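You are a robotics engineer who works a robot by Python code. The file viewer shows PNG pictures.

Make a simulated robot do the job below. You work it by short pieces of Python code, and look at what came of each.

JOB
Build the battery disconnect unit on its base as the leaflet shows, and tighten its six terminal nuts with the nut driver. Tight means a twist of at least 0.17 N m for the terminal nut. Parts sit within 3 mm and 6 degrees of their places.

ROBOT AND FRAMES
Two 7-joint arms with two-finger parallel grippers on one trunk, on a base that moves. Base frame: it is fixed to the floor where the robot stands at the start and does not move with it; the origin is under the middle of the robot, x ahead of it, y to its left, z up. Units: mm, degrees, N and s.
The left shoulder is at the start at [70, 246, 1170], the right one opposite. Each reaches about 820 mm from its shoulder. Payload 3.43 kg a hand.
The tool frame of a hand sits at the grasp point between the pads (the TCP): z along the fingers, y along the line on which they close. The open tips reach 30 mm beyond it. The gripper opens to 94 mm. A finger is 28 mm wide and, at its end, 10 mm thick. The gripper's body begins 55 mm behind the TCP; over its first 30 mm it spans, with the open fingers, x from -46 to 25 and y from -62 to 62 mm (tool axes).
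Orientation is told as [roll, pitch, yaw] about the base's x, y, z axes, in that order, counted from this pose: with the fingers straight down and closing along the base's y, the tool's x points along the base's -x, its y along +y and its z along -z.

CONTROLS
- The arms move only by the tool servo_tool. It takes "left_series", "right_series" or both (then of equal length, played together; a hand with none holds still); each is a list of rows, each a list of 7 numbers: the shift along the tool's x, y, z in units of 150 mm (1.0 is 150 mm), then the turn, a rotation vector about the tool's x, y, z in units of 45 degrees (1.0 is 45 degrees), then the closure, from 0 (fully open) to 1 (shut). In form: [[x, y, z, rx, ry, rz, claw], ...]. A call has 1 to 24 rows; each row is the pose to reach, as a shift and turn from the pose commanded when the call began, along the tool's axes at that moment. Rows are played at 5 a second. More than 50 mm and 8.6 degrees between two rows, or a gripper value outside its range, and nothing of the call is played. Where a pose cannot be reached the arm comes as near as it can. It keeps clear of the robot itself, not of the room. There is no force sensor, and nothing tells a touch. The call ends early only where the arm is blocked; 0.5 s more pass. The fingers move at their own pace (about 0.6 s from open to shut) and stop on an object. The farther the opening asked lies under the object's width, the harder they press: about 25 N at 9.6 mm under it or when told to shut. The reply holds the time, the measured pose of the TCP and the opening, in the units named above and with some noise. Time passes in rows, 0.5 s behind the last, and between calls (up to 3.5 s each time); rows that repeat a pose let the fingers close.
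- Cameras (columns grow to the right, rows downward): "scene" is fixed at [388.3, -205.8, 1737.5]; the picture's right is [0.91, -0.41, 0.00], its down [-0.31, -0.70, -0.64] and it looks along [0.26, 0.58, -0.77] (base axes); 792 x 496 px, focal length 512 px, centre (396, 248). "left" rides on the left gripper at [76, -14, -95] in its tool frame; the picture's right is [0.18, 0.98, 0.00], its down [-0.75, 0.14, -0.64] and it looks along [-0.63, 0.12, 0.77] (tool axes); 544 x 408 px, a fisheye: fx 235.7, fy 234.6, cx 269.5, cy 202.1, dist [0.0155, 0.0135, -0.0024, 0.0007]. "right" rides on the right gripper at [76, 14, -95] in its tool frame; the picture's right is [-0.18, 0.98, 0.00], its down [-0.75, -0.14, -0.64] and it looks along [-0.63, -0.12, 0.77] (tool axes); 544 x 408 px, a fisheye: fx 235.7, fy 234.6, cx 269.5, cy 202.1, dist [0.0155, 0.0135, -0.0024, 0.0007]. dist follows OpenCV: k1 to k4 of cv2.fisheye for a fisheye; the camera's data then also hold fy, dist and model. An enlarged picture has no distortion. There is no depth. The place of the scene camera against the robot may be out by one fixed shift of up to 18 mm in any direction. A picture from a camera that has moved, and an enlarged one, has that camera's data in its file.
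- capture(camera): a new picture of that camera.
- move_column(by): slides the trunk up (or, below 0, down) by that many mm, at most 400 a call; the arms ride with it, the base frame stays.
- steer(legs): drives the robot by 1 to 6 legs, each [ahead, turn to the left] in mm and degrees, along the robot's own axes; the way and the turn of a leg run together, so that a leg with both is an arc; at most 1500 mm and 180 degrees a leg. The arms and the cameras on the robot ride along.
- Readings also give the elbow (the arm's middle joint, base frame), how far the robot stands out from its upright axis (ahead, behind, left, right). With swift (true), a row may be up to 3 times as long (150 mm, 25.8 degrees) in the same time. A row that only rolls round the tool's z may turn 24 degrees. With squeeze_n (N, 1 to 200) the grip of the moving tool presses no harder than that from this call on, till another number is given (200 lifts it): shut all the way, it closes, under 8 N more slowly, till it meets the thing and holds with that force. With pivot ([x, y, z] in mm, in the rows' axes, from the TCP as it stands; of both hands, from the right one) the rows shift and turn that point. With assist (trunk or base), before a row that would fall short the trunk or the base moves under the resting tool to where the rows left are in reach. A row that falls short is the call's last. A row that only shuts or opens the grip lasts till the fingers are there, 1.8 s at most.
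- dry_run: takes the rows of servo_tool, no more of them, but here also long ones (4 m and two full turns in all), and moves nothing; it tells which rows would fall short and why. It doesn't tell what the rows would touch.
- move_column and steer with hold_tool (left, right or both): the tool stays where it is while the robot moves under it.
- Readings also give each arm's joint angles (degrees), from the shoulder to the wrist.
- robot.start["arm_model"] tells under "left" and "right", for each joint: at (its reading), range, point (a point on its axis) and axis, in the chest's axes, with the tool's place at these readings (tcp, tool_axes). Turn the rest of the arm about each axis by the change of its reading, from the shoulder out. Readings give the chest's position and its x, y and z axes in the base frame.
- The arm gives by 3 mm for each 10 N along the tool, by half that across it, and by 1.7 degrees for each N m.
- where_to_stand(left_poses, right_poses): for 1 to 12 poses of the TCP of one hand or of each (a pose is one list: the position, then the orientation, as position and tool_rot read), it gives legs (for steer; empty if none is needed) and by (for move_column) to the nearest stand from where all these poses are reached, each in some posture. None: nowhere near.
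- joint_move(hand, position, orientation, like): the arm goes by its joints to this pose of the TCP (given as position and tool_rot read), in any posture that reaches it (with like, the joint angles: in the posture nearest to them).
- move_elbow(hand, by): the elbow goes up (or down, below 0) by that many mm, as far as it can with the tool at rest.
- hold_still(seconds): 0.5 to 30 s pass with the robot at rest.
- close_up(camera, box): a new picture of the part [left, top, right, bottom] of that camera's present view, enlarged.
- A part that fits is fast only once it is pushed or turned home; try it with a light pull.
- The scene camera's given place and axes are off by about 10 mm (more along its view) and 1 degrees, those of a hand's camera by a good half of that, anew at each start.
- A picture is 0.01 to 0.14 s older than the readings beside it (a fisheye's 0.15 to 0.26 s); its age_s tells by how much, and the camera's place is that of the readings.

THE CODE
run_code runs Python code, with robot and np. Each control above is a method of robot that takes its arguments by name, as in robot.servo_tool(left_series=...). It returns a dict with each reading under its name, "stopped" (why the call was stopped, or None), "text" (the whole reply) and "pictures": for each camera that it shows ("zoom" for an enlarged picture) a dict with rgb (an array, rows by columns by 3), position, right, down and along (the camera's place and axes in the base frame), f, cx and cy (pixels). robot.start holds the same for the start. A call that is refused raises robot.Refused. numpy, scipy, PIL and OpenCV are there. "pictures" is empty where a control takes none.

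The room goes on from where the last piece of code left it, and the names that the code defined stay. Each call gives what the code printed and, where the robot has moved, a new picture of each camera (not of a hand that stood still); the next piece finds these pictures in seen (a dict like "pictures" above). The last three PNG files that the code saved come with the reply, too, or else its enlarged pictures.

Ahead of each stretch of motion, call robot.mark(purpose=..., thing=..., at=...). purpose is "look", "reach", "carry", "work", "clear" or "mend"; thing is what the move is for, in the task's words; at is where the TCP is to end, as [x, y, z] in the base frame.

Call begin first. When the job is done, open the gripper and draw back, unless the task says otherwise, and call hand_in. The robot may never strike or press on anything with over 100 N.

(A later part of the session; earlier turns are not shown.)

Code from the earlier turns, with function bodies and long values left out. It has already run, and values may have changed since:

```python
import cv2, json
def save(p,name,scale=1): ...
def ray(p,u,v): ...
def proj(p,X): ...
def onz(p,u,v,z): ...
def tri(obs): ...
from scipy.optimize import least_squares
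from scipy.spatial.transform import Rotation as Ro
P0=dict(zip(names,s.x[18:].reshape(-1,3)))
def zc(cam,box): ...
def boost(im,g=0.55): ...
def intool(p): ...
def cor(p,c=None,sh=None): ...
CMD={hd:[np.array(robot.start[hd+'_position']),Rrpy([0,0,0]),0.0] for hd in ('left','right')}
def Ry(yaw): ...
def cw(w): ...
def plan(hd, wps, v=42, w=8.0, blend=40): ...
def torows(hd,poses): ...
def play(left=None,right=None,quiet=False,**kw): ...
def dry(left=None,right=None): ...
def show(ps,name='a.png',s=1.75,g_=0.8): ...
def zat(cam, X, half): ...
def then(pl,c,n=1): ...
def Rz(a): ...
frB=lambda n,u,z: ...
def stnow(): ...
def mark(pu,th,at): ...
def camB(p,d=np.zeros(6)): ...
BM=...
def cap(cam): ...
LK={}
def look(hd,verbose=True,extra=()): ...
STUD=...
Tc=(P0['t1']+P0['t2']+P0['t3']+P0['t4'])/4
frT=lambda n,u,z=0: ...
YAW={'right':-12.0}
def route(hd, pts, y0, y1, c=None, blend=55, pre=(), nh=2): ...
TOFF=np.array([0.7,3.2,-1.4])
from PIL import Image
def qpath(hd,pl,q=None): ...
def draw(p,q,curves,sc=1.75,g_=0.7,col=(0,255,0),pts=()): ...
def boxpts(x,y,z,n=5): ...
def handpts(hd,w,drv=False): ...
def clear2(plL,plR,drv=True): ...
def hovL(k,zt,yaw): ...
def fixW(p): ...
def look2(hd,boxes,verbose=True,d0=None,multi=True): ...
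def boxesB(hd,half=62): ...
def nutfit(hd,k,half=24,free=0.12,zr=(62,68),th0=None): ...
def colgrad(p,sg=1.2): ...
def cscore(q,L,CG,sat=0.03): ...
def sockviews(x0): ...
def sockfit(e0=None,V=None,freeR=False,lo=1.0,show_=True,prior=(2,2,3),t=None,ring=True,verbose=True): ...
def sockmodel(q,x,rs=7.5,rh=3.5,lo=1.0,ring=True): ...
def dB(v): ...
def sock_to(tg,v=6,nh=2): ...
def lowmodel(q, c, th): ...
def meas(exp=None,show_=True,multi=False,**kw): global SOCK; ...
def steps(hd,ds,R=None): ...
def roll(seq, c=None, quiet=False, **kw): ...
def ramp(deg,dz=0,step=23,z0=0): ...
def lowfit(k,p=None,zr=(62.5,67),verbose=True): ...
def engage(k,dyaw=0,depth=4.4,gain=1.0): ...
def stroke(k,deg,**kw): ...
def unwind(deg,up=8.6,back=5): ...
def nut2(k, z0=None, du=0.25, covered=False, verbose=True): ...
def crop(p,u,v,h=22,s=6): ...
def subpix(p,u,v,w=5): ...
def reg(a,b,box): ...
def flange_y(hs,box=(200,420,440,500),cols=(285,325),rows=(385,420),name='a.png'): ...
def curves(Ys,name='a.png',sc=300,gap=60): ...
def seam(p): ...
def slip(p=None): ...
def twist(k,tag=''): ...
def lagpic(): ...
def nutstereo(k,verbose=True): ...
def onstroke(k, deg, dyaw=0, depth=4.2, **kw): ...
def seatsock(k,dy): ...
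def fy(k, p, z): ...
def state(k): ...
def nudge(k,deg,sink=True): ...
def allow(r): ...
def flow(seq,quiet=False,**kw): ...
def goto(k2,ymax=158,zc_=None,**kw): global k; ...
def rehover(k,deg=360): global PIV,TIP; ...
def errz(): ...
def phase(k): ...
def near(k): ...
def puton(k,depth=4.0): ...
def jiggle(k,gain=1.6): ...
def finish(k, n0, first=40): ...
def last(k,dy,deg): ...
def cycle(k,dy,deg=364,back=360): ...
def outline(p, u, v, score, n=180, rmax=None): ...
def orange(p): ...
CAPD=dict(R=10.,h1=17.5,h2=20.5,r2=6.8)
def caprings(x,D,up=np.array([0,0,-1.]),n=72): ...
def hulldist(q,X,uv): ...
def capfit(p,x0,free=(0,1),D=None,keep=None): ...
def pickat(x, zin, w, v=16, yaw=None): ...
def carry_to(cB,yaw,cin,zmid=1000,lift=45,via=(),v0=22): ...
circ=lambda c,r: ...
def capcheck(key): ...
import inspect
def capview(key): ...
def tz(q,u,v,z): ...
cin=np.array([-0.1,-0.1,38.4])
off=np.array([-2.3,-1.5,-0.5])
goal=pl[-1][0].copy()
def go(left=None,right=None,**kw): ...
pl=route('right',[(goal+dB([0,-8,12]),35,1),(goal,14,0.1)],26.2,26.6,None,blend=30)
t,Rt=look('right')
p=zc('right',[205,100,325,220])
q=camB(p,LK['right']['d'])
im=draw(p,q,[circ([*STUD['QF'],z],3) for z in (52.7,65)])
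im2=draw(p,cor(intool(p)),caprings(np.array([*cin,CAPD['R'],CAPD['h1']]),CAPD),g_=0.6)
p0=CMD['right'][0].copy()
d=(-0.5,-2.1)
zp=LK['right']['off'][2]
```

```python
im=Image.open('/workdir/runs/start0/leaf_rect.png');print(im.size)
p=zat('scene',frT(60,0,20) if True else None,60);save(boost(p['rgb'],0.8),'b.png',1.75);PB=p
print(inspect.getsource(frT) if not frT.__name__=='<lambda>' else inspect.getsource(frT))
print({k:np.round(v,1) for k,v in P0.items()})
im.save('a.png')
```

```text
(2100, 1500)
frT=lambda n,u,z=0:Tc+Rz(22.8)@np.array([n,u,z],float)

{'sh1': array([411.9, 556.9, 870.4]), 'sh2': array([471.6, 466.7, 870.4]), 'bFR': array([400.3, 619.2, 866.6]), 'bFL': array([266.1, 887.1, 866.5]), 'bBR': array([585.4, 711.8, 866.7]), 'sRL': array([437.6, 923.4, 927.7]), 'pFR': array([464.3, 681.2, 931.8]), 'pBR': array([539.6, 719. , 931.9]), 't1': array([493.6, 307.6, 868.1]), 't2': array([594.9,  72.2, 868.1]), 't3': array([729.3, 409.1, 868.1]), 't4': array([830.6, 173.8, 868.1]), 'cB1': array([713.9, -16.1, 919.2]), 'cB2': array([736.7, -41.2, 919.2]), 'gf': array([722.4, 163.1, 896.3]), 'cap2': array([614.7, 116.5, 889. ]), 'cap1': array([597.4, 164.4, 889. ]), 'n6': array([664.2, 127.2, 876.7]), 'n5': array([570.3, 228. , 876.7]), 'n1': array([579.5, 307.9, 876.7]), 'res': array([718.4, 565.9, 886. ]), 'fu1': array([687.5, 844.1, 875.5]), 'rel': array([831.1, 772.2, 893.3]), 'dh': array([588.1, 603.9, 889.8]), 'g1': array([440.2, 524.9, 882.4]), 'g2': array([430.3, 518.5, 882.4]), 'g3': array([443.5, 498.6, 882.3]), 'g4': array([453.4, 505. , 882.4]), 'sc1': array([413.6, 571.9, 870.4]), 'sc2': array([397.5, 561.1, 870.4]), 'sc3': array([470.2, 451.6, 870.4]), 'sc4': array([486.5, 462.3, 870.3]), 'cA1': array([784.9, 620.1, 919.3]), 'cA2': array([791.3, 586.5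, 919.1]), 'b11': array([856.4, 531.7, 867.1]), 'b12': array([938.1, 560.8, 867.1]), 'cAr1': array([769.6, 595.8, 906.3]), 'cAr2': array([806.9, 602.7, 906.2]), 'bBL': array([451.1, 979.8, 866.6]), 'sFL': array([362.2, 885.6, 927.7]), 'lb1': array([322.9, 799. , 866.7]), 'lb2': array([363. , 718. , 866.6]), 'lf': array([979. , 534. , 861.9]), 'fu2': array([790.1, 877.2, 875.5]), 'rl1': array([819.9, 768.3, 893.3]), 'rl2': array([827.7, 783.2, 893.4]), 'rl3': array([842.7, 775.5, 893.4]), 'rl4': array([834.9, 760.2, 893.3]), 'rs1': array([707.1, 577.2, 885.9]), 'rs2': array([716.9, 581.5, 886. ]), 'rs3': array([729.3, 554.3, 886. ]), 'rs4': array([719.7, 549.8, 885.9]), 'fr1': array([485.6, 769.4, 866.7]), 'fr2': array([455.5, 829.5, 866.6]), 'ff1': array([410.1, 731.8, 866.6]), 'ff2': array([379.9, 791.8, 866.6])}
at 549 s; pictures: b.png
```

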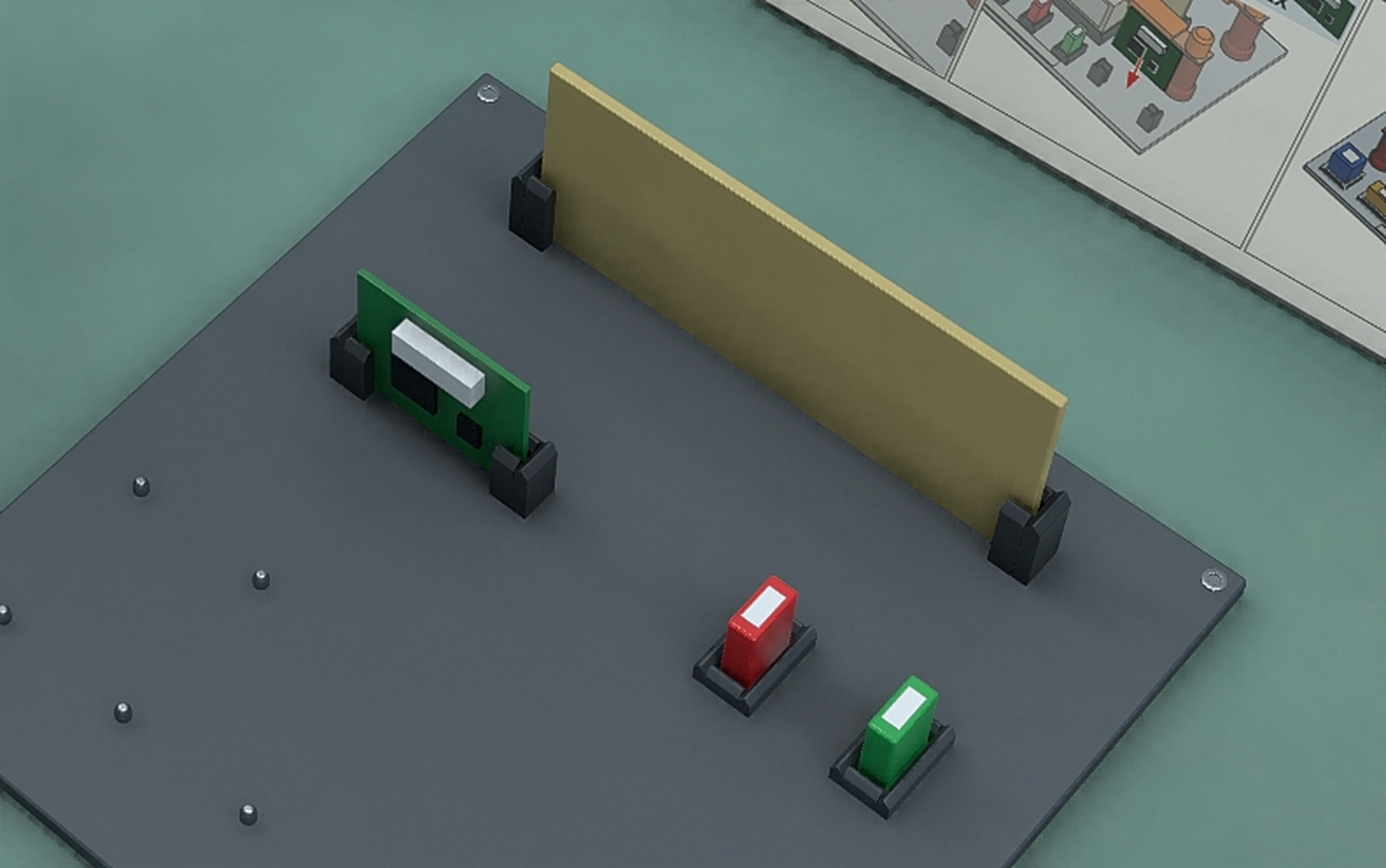

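View /workdir/runs/start0/leaf_rect.png

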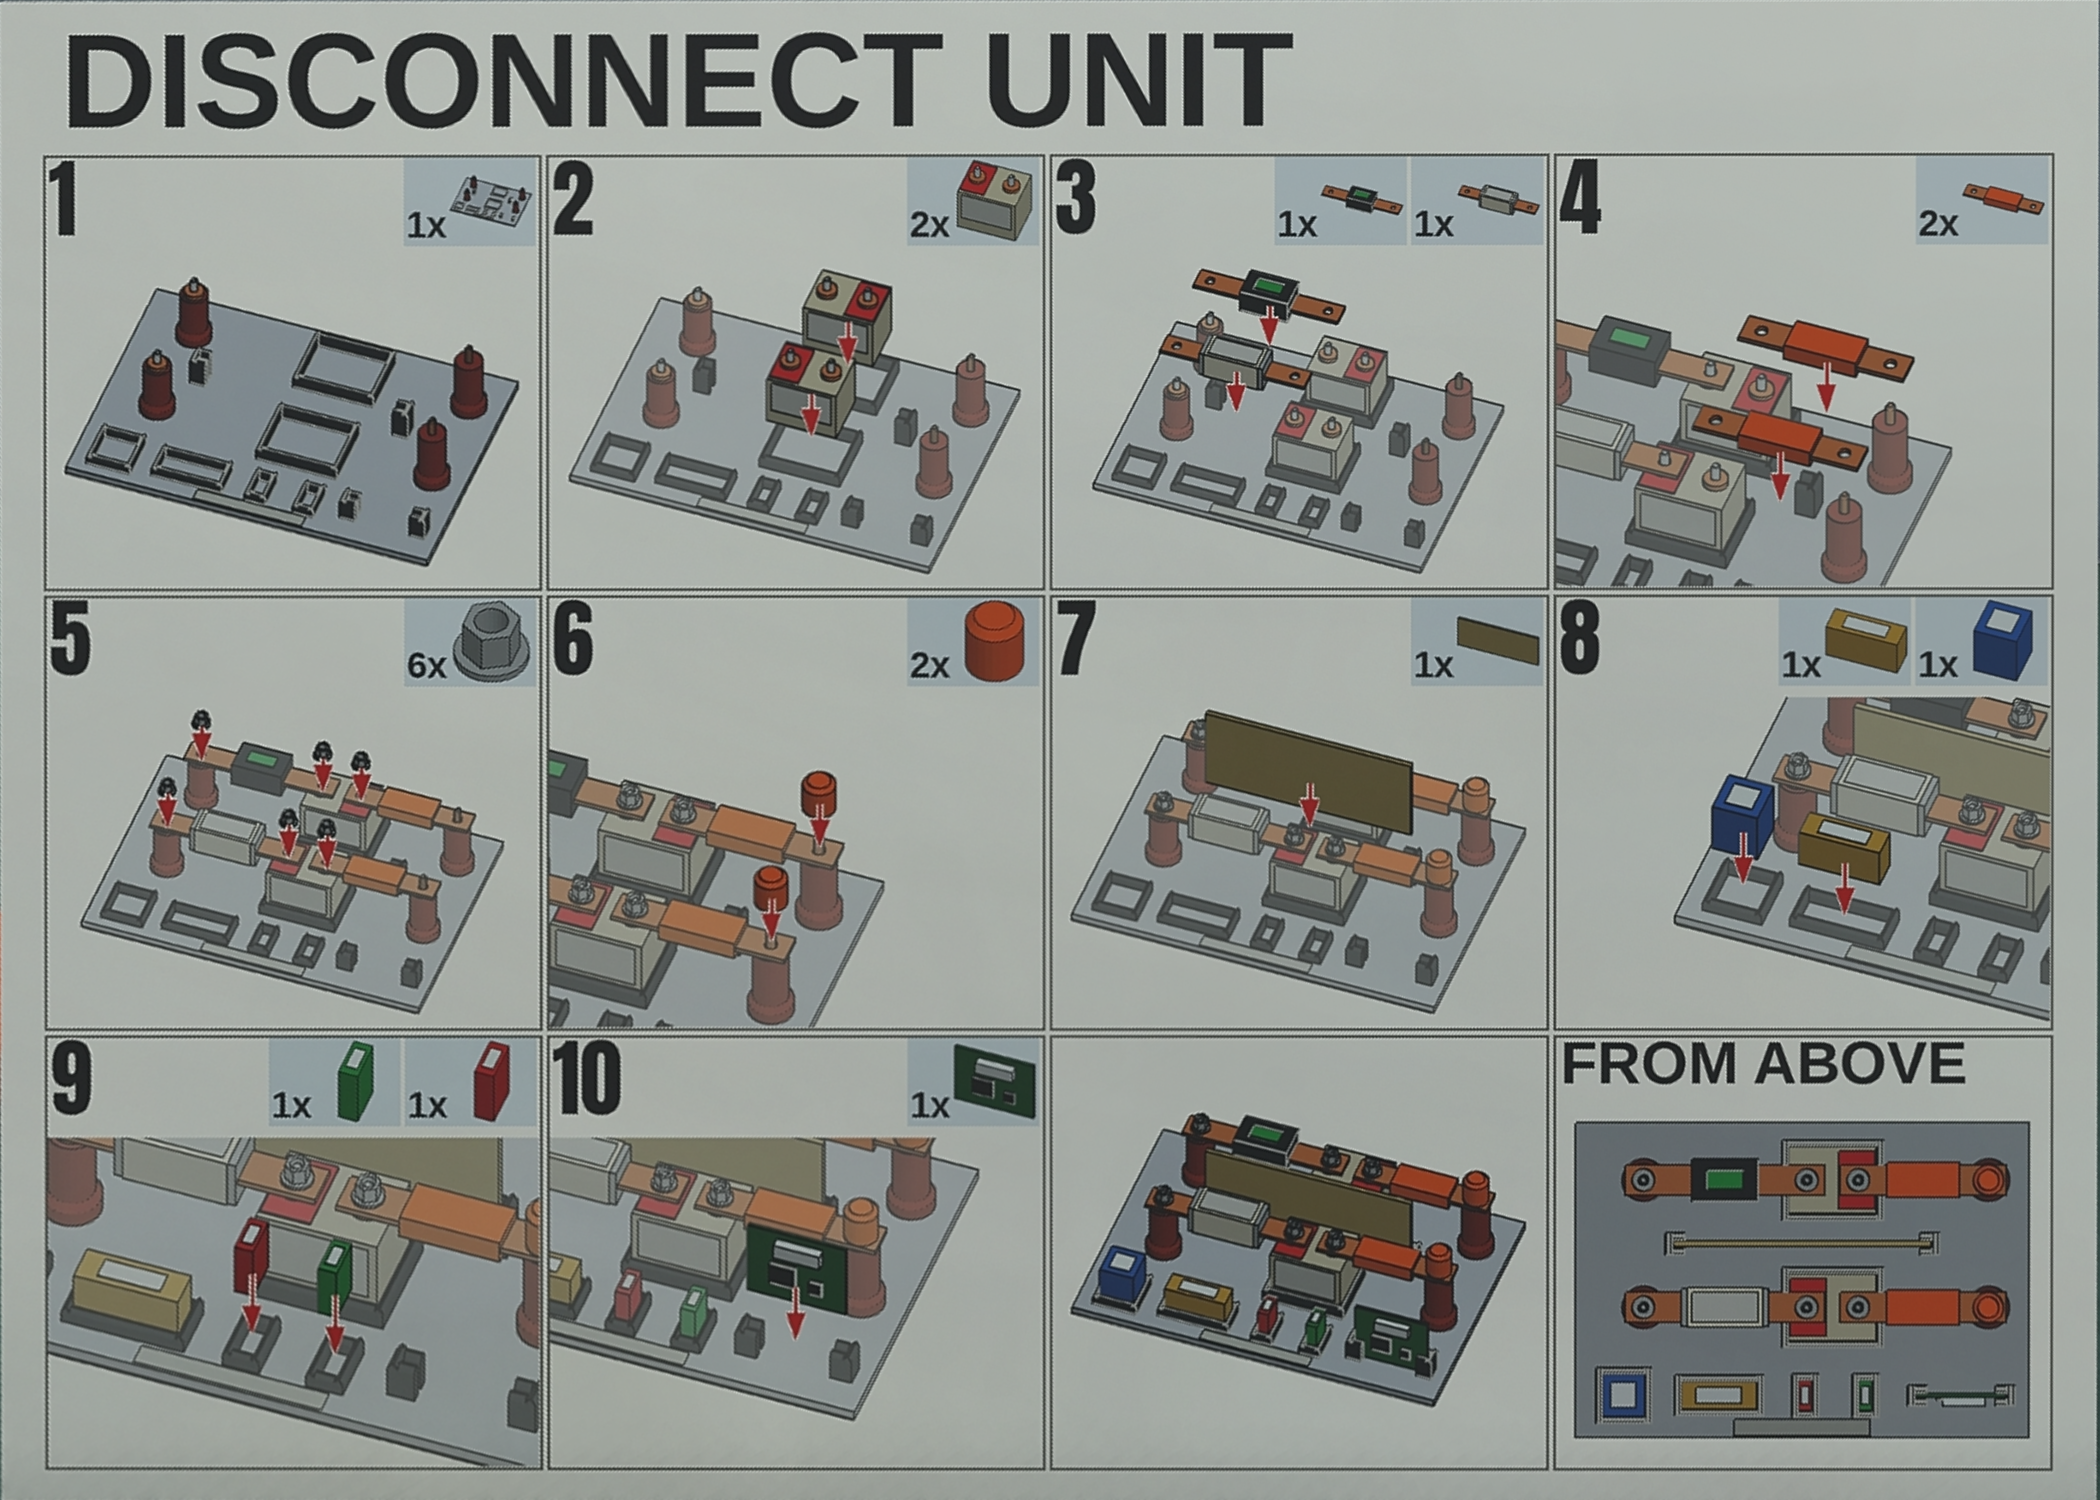

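```python
q=cor(PB)
toT=lambda X:Rz(22.8).T@(np.array(X)-Tc)
def px(u,v): return (u+.5)/1.75-.5,(v+.5)/1.75-.5
def onplane(q,u,v,P,nrm):
    d=ray(q,*px(u,v));return q['position']+d*((P-q['position'])@nrm)/(d@nrm)
nT=Rz(22.8)[:,0];uT=Rz(22.8)[:,1]
b1=toT(onz(q,*px(556,247),868));b2=toT(onz(q,*px(988,540),868));print('barrier foot',b1,b2)
nf=(b1[0]+b2[0])/2
for a in ((551,68),(1060,406),(541,172),(1036,508)): print(a,toT(onplane(q,*a,frT(nf,0),nT)))
print('board foot',toT(onz(q,*px(377,394),868)),toT(onz(q,*px(488,470),868)))
nb=(toT(onz(q,*px(377,394),868))[0]+toT(onz(q,*px(488,470),868))[0])/2
for a in ((357,272),(527,391),(404,319),(484,374)): print(a,toT(onplane(q,*a,frT(nb,0),nT)))
for nm,cs in (('red',((727,624),(753,641),(798,591),(774,575))),('green',((867,724),(893,743),(938,692),(914,675)))):
    X=np.array([toT(onz(q,*px(*a),896.3)) for a in cs]);print(nm,X.round(1),X.mean(0))
print('tray corners',[toT(onz(q,*px(*a),868)).round(1) for a in ((486,73),(1245,578))])
print(BM)
```

```text
barrier foot [96.16 77.43 -0.07] [ 98.48 -74.32  -0.07]
(551, 68) [97.32 85.16 75.55]
(1060, 406) [ 97.32 -84.49  76.96]
(541, 172) [97.32 85.8  27.55]
(1036, 508) [ 97.32 -85.64  29.55]
board foot [22.07 82.06 -0.07] [23.68 42.15 -0.07]
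(357, 272) [22.87 91.01 49.75]
(527, 391) [22.87 30.31 51.65]
(404, 319) [22.87 73.71 43.8 ]
(484, 374) [22.87 45.06 45.24]
red [[ 14.4 -46.2  28.2]
 [ 15.  -54.4  28.2]
 [ 34.9 -53.9  28.2]
 [ 34.6 -46.2  28.2]] [ 24.72 -50.17  28.23]
green [[ 15.2 -90.9  28.2]
 [ 15.2 -99.1  28.2]
 [ 35.  -98.9  28.2]
 [ 34.9 -91.3  28.2]] [ 25.1  -95.06  28.23]
tray corners [array([132.6, 135.1,  -0.1]), array([ 135.4, -133. ,   -0.1])]
{'t': 3.8873129830505975, 'nF': -17.98042395386845, 'nR': 66.47662327392229, 'uC': -19.97024958704144, 'hCn': 22.68063868853943, 'hCu': 29.709708356853675, 'nA': -76.28540351795881, 'uRel': 118.62667294231751, 'hRel': 14.442822986999921, 'uRes': 55.348759078536915, 'hResn': 9.420484987024203, 'hResu': 25.454110365712705, 'uRf': -1.9003748860848557, 'uGf': -42.076646553276966, 'hFn': 10.432415143983027, 'hFu': 4.901057162834737, 'uP': -105.39735723176294, 'hPo': 35.57526374854898, 'hPn': 6.678349703756096, 'nB': 24.07559640992099, 'hBo': 90.8170127533019, 'hBn': 7.324403589793691, 'hPl': 103.62555082451817, 'hPu': 149.88648640136392}
at 549 s; pictures: none, as the robot has not moved
```

```python
pR=zc('right',[0,190,90,280]);pl_=cap('left');print(proj(cor(pl_),frT(98,0,40)))
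pL=zat('left',frT(70,0,40),30)
show([pR,pL],'a.png')
```

```text
[161.58  -1.66]
at 549 s; pictures: a.png
```

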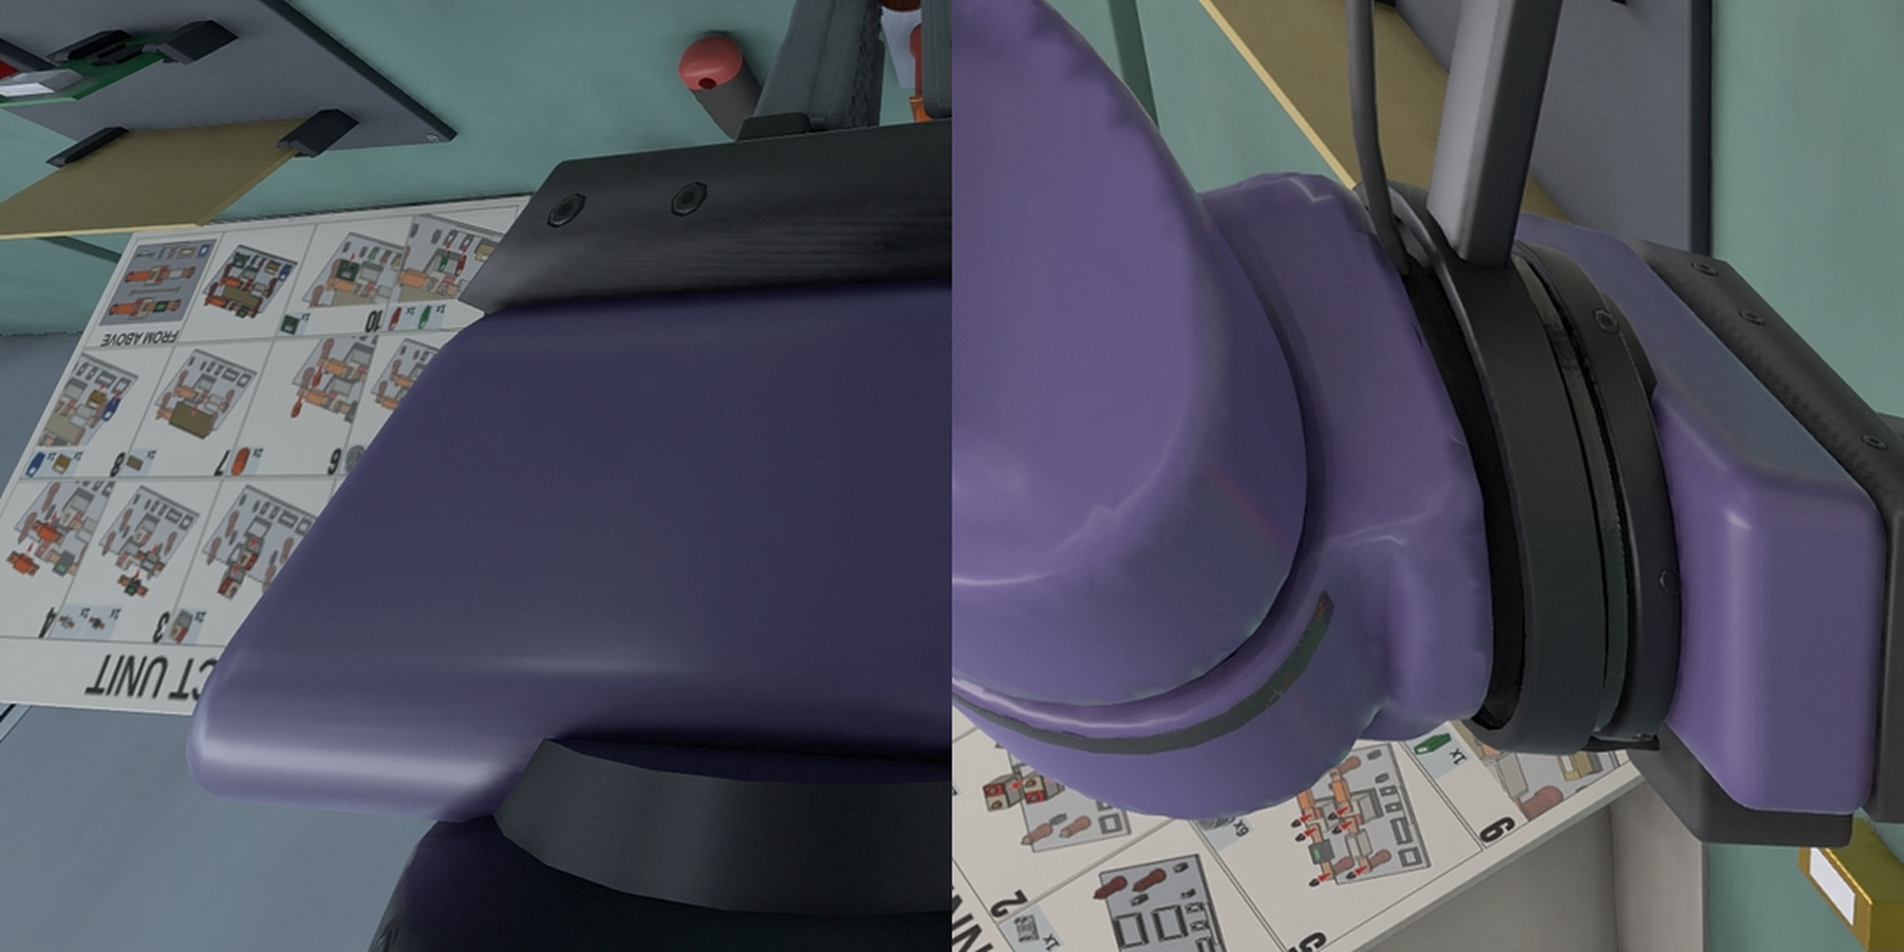

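```python
pR2=zc('right',[0,220,40,260]);save(boost(pR2['rgb'],0.7),'a.png',1.75)
X,e=tri([(cor(PB),*px(551,68)),(cor(pR),*px(196,222))]);print(toT(X),e)
qL=cor(pL)
for a in ((262,0),(401,178)):
    for nn in (96,98,100): print(a,nn,toT(onplane(qL,*a,frT(nn,0),nT)).round(1))
print('tray corner by right cam',toT(onz(cor(pR),*px(456,134),868)))
```

```text
[98.5  85.96 74.05] [0.15451896298923978, 0.1545189629892071]
(262, 0) 96 [ 96.  -28.6  79.1]
(262, 0) 98 [ 98.  -35.1  77. ]
(262, 0) 100 [100.  -41.6  74.9]
(401, 178) 96 [96.  70.4 78.9]
(401, 178) 98 [98.  64.7 76.8]
(401, 178) 100 [100.   58.9  74.7]
tray corner by right cam [126.98 146.77  -0.07]
at 549 s; pictures: a.png
```

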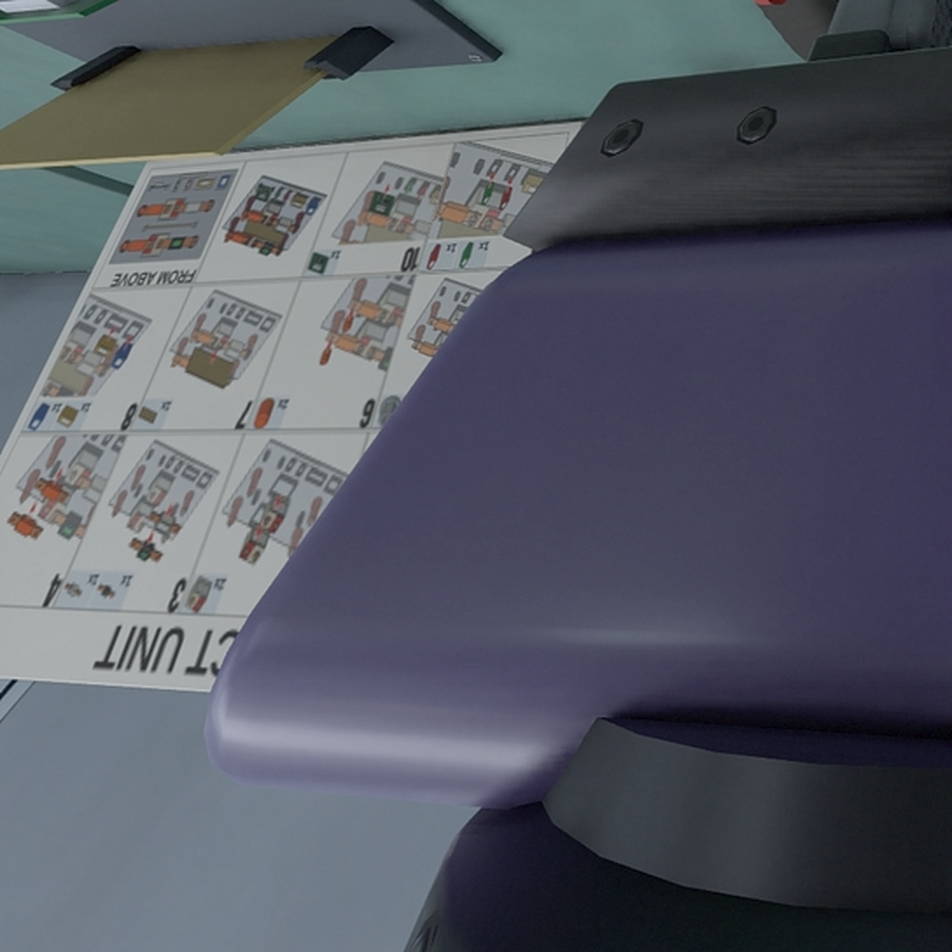

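```python
def dryw(wps,hd='right'):
    r=robot.dry_run(**{hd+'_series':torows(hd,[(np.array(p,float),Ry(y) if np.isscalar(y) else y,0.8) for p,y in wps])});return r['text']
bc=frT(99.3,0,0)+TOFF;print(bc)
p=CMD['right'][0]
for s in (1,-1):
    y1=23.4+90*s;y2=26.6+90*s
    w=[(p+[0,0,35],26.6),((560,600,1005),26.6+30*s),((680,430,1010),26.6+65*s),((*bc[:2],1003),y1),((*bc[:2],955),y1),((*bc[:2],1000),y1),((690,440,1030),y1),((590,640,1045),y2),(frB(24,0,178),y2),(frB(24,0,85),y2)]
    print(s,dryw(w))
    st=stnow();pl=plan('right',[(np.array(a,float),Ry(y),None,45) for a,y in w],w=8.4)
    qs=qpath('right',pl)
    for i in range(0,len(pl),5): print('  ',pl[i][0].round(),qs[i][0].round(),np.round(qs[i][1],1))
```

```text
[754.33 282.33 866.67]
1 every row is in reach
   [467. 682. 975.] [145.  -6.  17. 120.  -4. -29.  59.] 0.0
   [ 584.  565. 1006.] [156.  22.  -2. 128. -30. -37.  19.] 0.0
   [ 706.  378. 1008.] [169.  34. -39. 118. -23. -41. -58.] 0.0
   [ 733.  335. 1010.] [168.  35. -45. 112. -13. -42. -86.] 0.0
   [ 641.  538. 1037.] [159.  14. -14. 122.  -3. -40. -62.] 0.0
   [ 519.  724. 1045.] [149.  -7.  12. 108.  12. -47. -40.] 0.0
   [447. 810. 952.] [131. -22.  16.  90.  14. -43. -31.] 0.0
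-1 every row is in reach
   [467. 682. 975.] [145.  -6.  17. 120.  -4. -29.  59.] 0.0
   [ 585.  565. 1006.] [154.   7.  -7. 128.   1. -30.  65.] 0.0
   [ 707.  377. 1007.] [159.  23. -41. 118.   5. -36.  65.] 0.0
   [ 733.  334. 1010.] [157.  26. -47. 112.  12. -39.  73.] 0.0
   [ 641.  537. 1037.] [155.   1. -19. 122.  23. -40.  97.] 0.0
   [ 520.  724. 1045.] [151. -20.   5. 108.  35. -50. 124.] 0.0
   [447. 810. 952.] [131. -23.  15.  90.  16. -43. 148.] 0.0
at 549 s; pictures: scene
```

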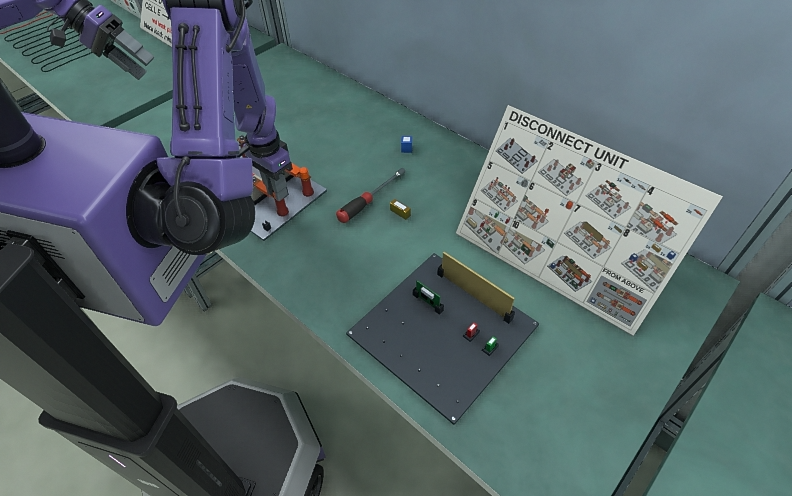

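```python
p=CMD['right'][0]+[0,0,-2.6]
h=np.array([*bc[:2],998.])
pre=[(p,CMD['right'][1],cw(31))]*2
pl=route('right',[(p+[0,0,38],25,0),((560,600,1005),45,1),((690,420,1012),45,1),((*(h[:2]+[-6,14]),1008),40,1),(h,16,0.1)],26.6,113.4,cw(31),blend=55,pre=pre)
mark('reach','barrier',h)
r=go(right=pl)
pb=[zc('right',b) for b in ([200,0,330,130],[200,110,330,240])];show(pb,'a.png')
```

```text
dry 20 every row is in reach
right t 553.6 cmd [754.33 282.33 998.  ] err [0.27 1.67 1.4 ] [-0.05 -0.13  0.1 ] camerr None w 30.8 q [165.6, 37.5, -51.8, 105.9, -5.7, -42.2, -99.2] chest 1237.4
at 554 s; pictures: scene, right, a.png
```

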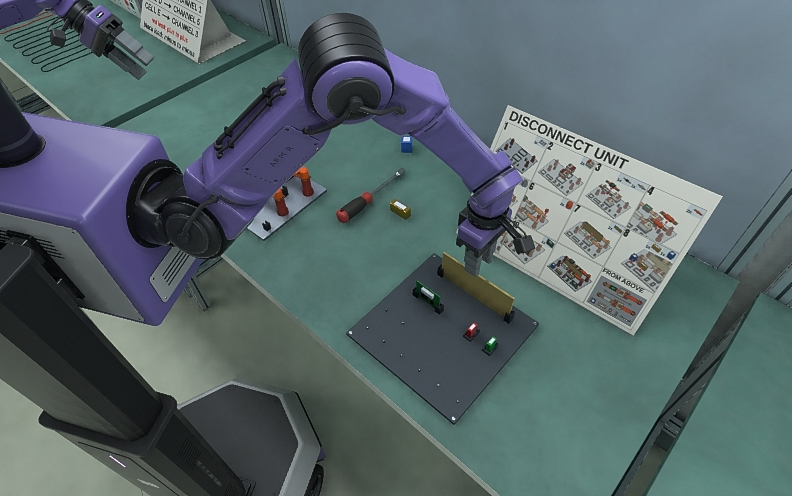

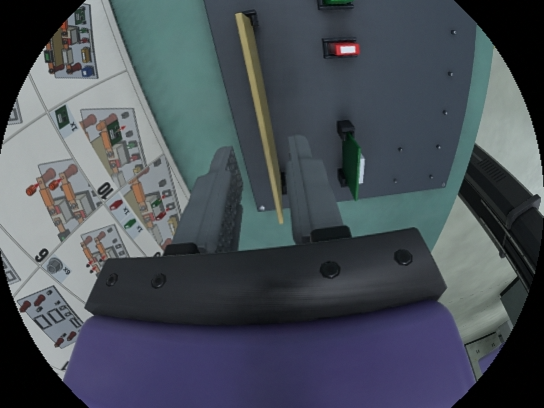

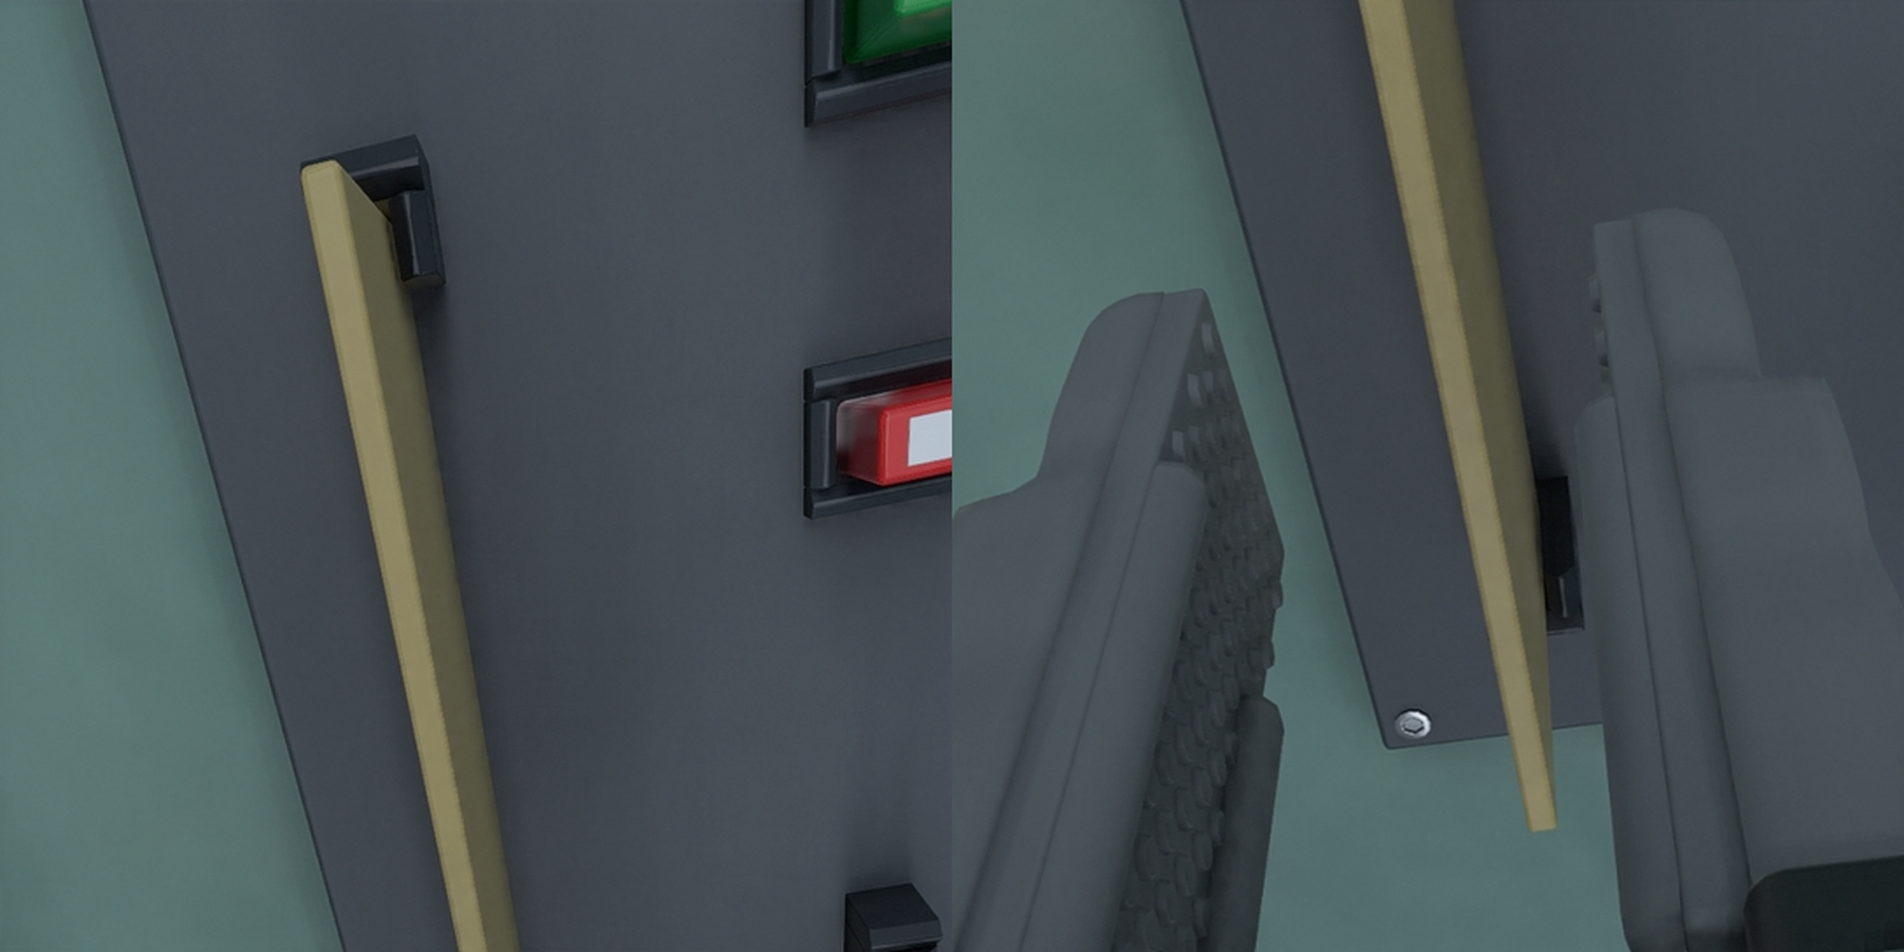

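```python
from scipy.ndimage import map_coordinates, gaussian_filter
def Rx_(x): return Ro.from_rotvec(np.radians(x[3:6])).as_matrix()
def bx(x,c): # x: origin (top centre), rotvec deg, dims L,T,H ; c: corner code in -1..1,-1..1,0..1
    return x[:3]+(np.atleast_2d(np.array(c,float))*[x[6]/2,x[7]/2,x[8]])@Rx_(x).T
def edgepts(p,q,A,B,rad,n=14,minv=2.0):
    if '_g' not in p: p['_g']=np.stack([gaussian_filter(p['rgb'][...,k].astype(float),1.0) for k in range(3)],-1)
    G=p['_g'];H_,W_=G.shape[:2];s=np.linspace(0,1,n)[:,None];X=A+(B-A)*s
    uv=proj(q,X);tg=proj(q,X+(B-A)*1e-3)-uv;tg/=np.linalg.norm(tg,axis=1,keepdims=True);nr=np.stack([-tg[:,1],tg[:,0]],1)
    k=np.arange(-rad-1,rad+1.01,0.25);out=[]
    for a,t_,n_ in zip(uv,tg,nr):
        if not(4<a[0]<W_-5 and 4<a[1]<H_-5): continue
        pr=0
        for o in (-2,0,2):
            P=a+o*t_+k[:,None]*n_;pr=pr+np.stack([map_coordinates(G[...,c],[P[:,1],P[:,0]],order=1,mode='nearest') for c in range(3)],1)/3
        gm=np.linalg.norm(pr[4:]-pr[:-4],axis=1);kk=k[2:-2];i=np.argmax(gm)
        if i in (0,len(gm)-1) or gm[i]<minv: continue
        m=(np.abs(kk-kk[i])<=1.5)&(gm>0.7*gm[i]);w=gm[m]-0.7*gm[i];out.append(a+n_*(kk[m]@w/w.sum()))
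    return np.array(out).reshape(-1,2)
def lineres(q,A,B,uv):
    d=ray(q,uv[:,0],uv[:,1]);n_=np.cross(A-q['position'],B-q['position']);n_/=np.linalg.norm(n_);return d@n_*q['f']
def efit(PQ,x0,free,E,rads=(6,3),f=bx,prior=None,verbose=True):
    # E: (picture index, corner a, corner b)
    x=np.array(x0,float);free=list(free)
    for rad in rads:
        obs=[(i,a,b,edgepts(*PQ[i],f(x,a)[0],f(x,b)[0],rad)) for i,a,b in E];obs=[o for o in obs if len(o[3])]
        def F(y):
            z=x.copy();z[free]=y
            r=[lineres(PQ[i][1],f(z,a)[0],f(z,b)[0],uv) for i,a,b,uv in obs]
            if prior: r.append(np.array([(z[k]-v)/s for k,(v,s) in prior.items()]))
            return np.concatenate(r)
        s=least_squares(F,x[free],loss='soft_l1',f_scale=0.5);x[free]=s.x
    J=s.jac;sd=np.sqrt(np.diag(np.linalg.pinv(J.T@J)))*0.6
    if verbose: print('fit',x.round(2),'sd',sd.round(2),'med',np.median(abs(s.fun)).round(2),'per edge',[(len(uv),round(float(np.median(lineres(PQ[i][1],f(x,a)[0],f(x,b)[0],uv))),1)) for i,a,b,uv in obs])
    return x,obs
def boxcurves(x):
    return [bx(x,[(-1,-1,z),(1,-1,z),(1,1,z),(-1,1,z),(-1,-1,z)]) for z in (0,1)]+[bx(x,[(a,b,0),(a,b,1)]) for a in (-1,1) for b in (-1,1)]
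def eshow(PQ,curves,obs=(),name='a.png',g_=0.7):
    ims=[]
    for i,(p,q) in enumerate(PQ):
        im=draw(p,q,[c for c in curves if ((c-q['position'])@q['along']).min()>5],g_=g_)
        for j,a,b,uv in obs:
            if j==i:
                for u,v in (uv+.5)*1.75-.5: cv2.circle(im,(int(round(u)),int(round(v))),2,(255,0,255),-1)
        ims.append(im)
    if len(ims)>2:
        while len(ims)%2: ims.append(np.zeros_like(ims[0]))
        Image.fromarray(np.vstack([np.hstack(ims[k:k+2]) for k in range(0,len(ims),2)])).save(name)
    else: Image.fromarray(np.hstack(ims)).save(name)
def pfit(PQ,x0,free,picks,f=bx):
    x=np.array(x0,float);free=list(free)
    def F(y):
        z=x.copy();z[free]=y;return np.concatenate([proj(PQ[i][1],f(z,c)[0])-px(u,v) for i,c,u,v in picks])
    s=least_squares(F,x[free]);x[free]=s.x;print('pfit',x.round(2),s.fun.round(1));return x
T=lambda ps:[(p,cor(intool(p))) for p in ps]
PQ=T(pb)
xb=pfit(PQ,[0,0,57,0,0,0,170,3,75],(0,1,2,5,7),[(0,(1,-1,0),302,168),(0,(1,1,0),336,159),(1,(-1,-1,0),581,832),(1,(-1,1,0),606,828)])
E=[(0,(0.9,-1,0),(0,-1,0)),(0,(0.9,1,0),(0,1,0)),(1,(0.1,-1,0),(-0.95,-1,0)),(1,(0.1,1,0),(-0.9,1,0)),(0,(1,-0.5,0),(1,0.5,0)),(1,(-1,-0.5,0),(-1,0.5,0)),(0,(0.8,1,1),(0,1,1)),(1,(0.0,1,1),(-0.4,1,1)),(0,(1,1,0.05),(1,1,0.5))]
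xb,obs=efit(PQ,xb,(0,1,2,3,5,7),E,rads=(7,4,3));eshow(PQ,boxcurves(xb),obs)
```

```text
pfit [  2.78   0.24  56.72   0.     0.     0.03 170.     3.36  75.  ] [-0.1 -0.1  0.1  0.1  0.  -0.3 -0.   0.3]
fit [  2.81   0.01  56.81   0.09   0.     0.07 170.     3.73  75.  ] sd [0.03 0.02 0.06 0.04 0.02 0.04] med 0.12 per edge [(12, 0.0), (12, -0.2), (14, 0.1), (14, 0.0), (14, -0.1), (14, 0.0), (14, -0.2), (13, -0.0), (14, 0.2)]
at 554 s; pictures: a.png
```

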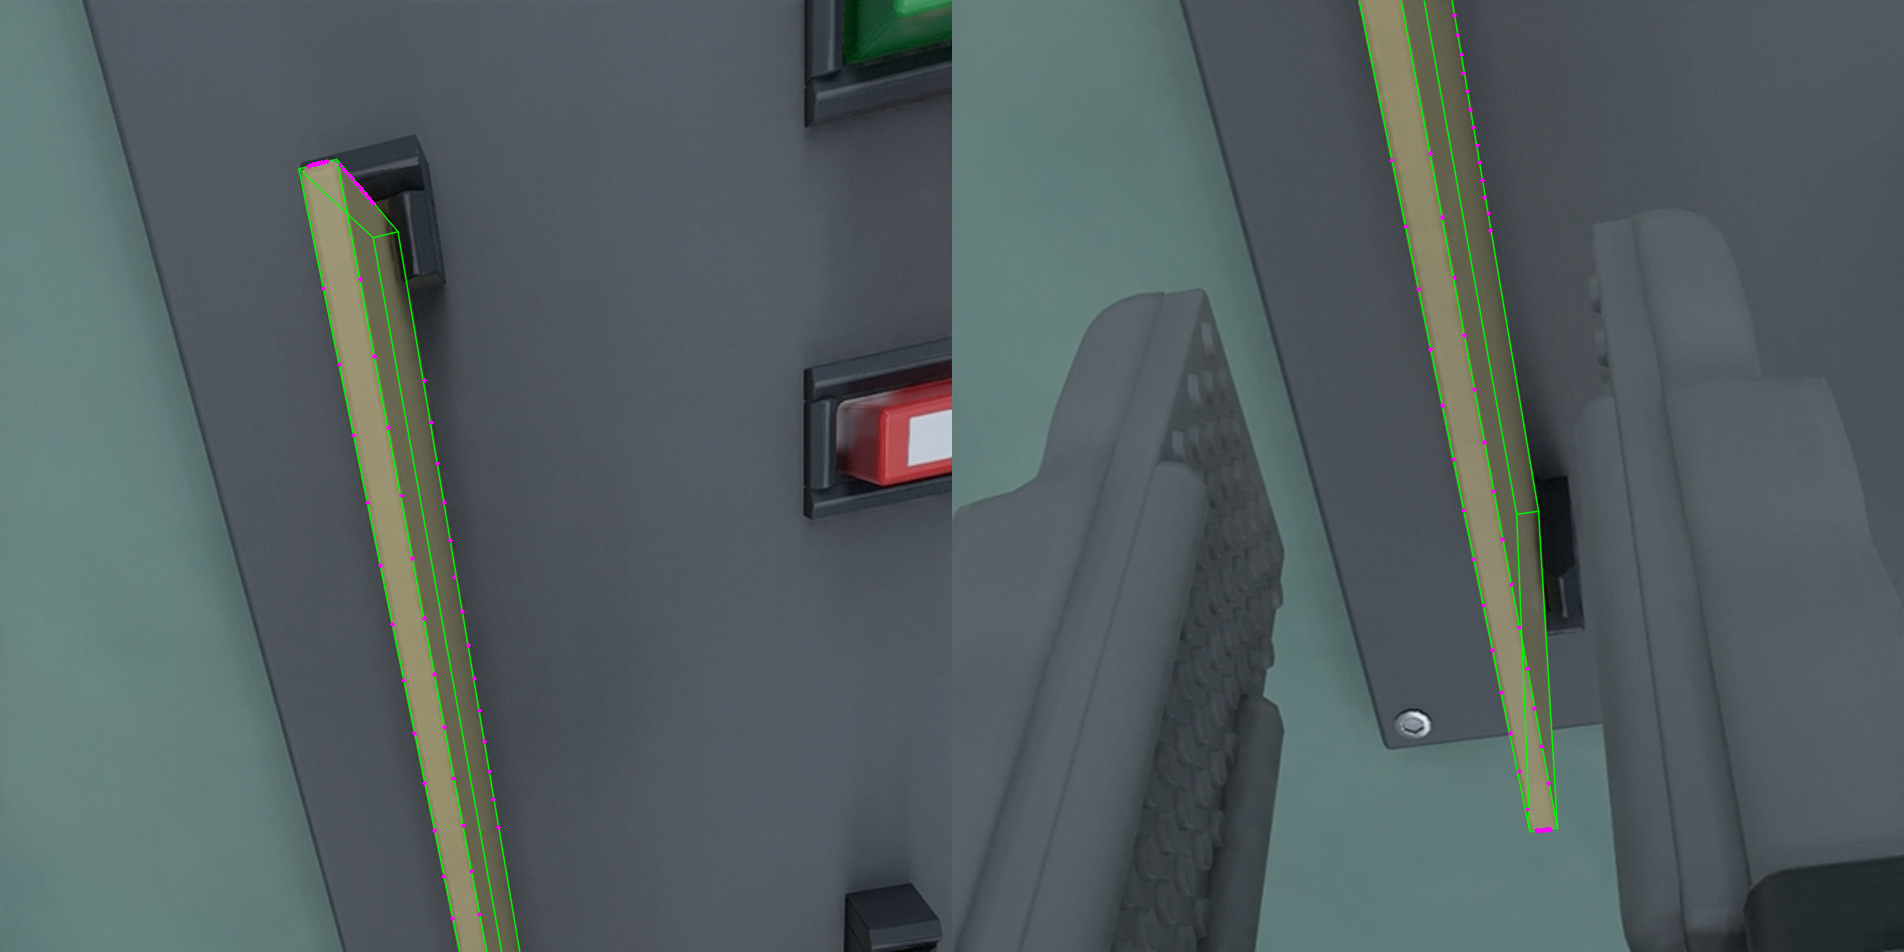

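```python
PX={'board':fixW(zc('right',[310,110,400,200])),'fuses':fixW(zc('right',[300,0,380,80]))}
for k in PX: pass
show([PX['board'],PX['fuses']],'b.png')
pl=pickat(xb,7,16,v=18);mark('reach','barrier',pl[-1][0])
r=go(right=then(pl,1.0,1))
pb=[zc('right',b) for b in ([195,0,325,130],[200,140,330,270])];PQ=T(pb)
xb2=xb.copy();xb2[:3]=[0,0,7];eshow(PQ,boxcurves(xb2))
```

```text
dry 7 every row is in reach
right t 555.5 cmd [755.44 279.75 948.19] err [0.56 0.05 2.21] [-0.09 -0.04  0.  ] camerr None w 3.5 q [156.4, 42.0, -49.0, 103.3, -2.4, -35.2, -105.2] chest 1237.7
at 556 s; pictures: scene, right, b.png, a.png
```

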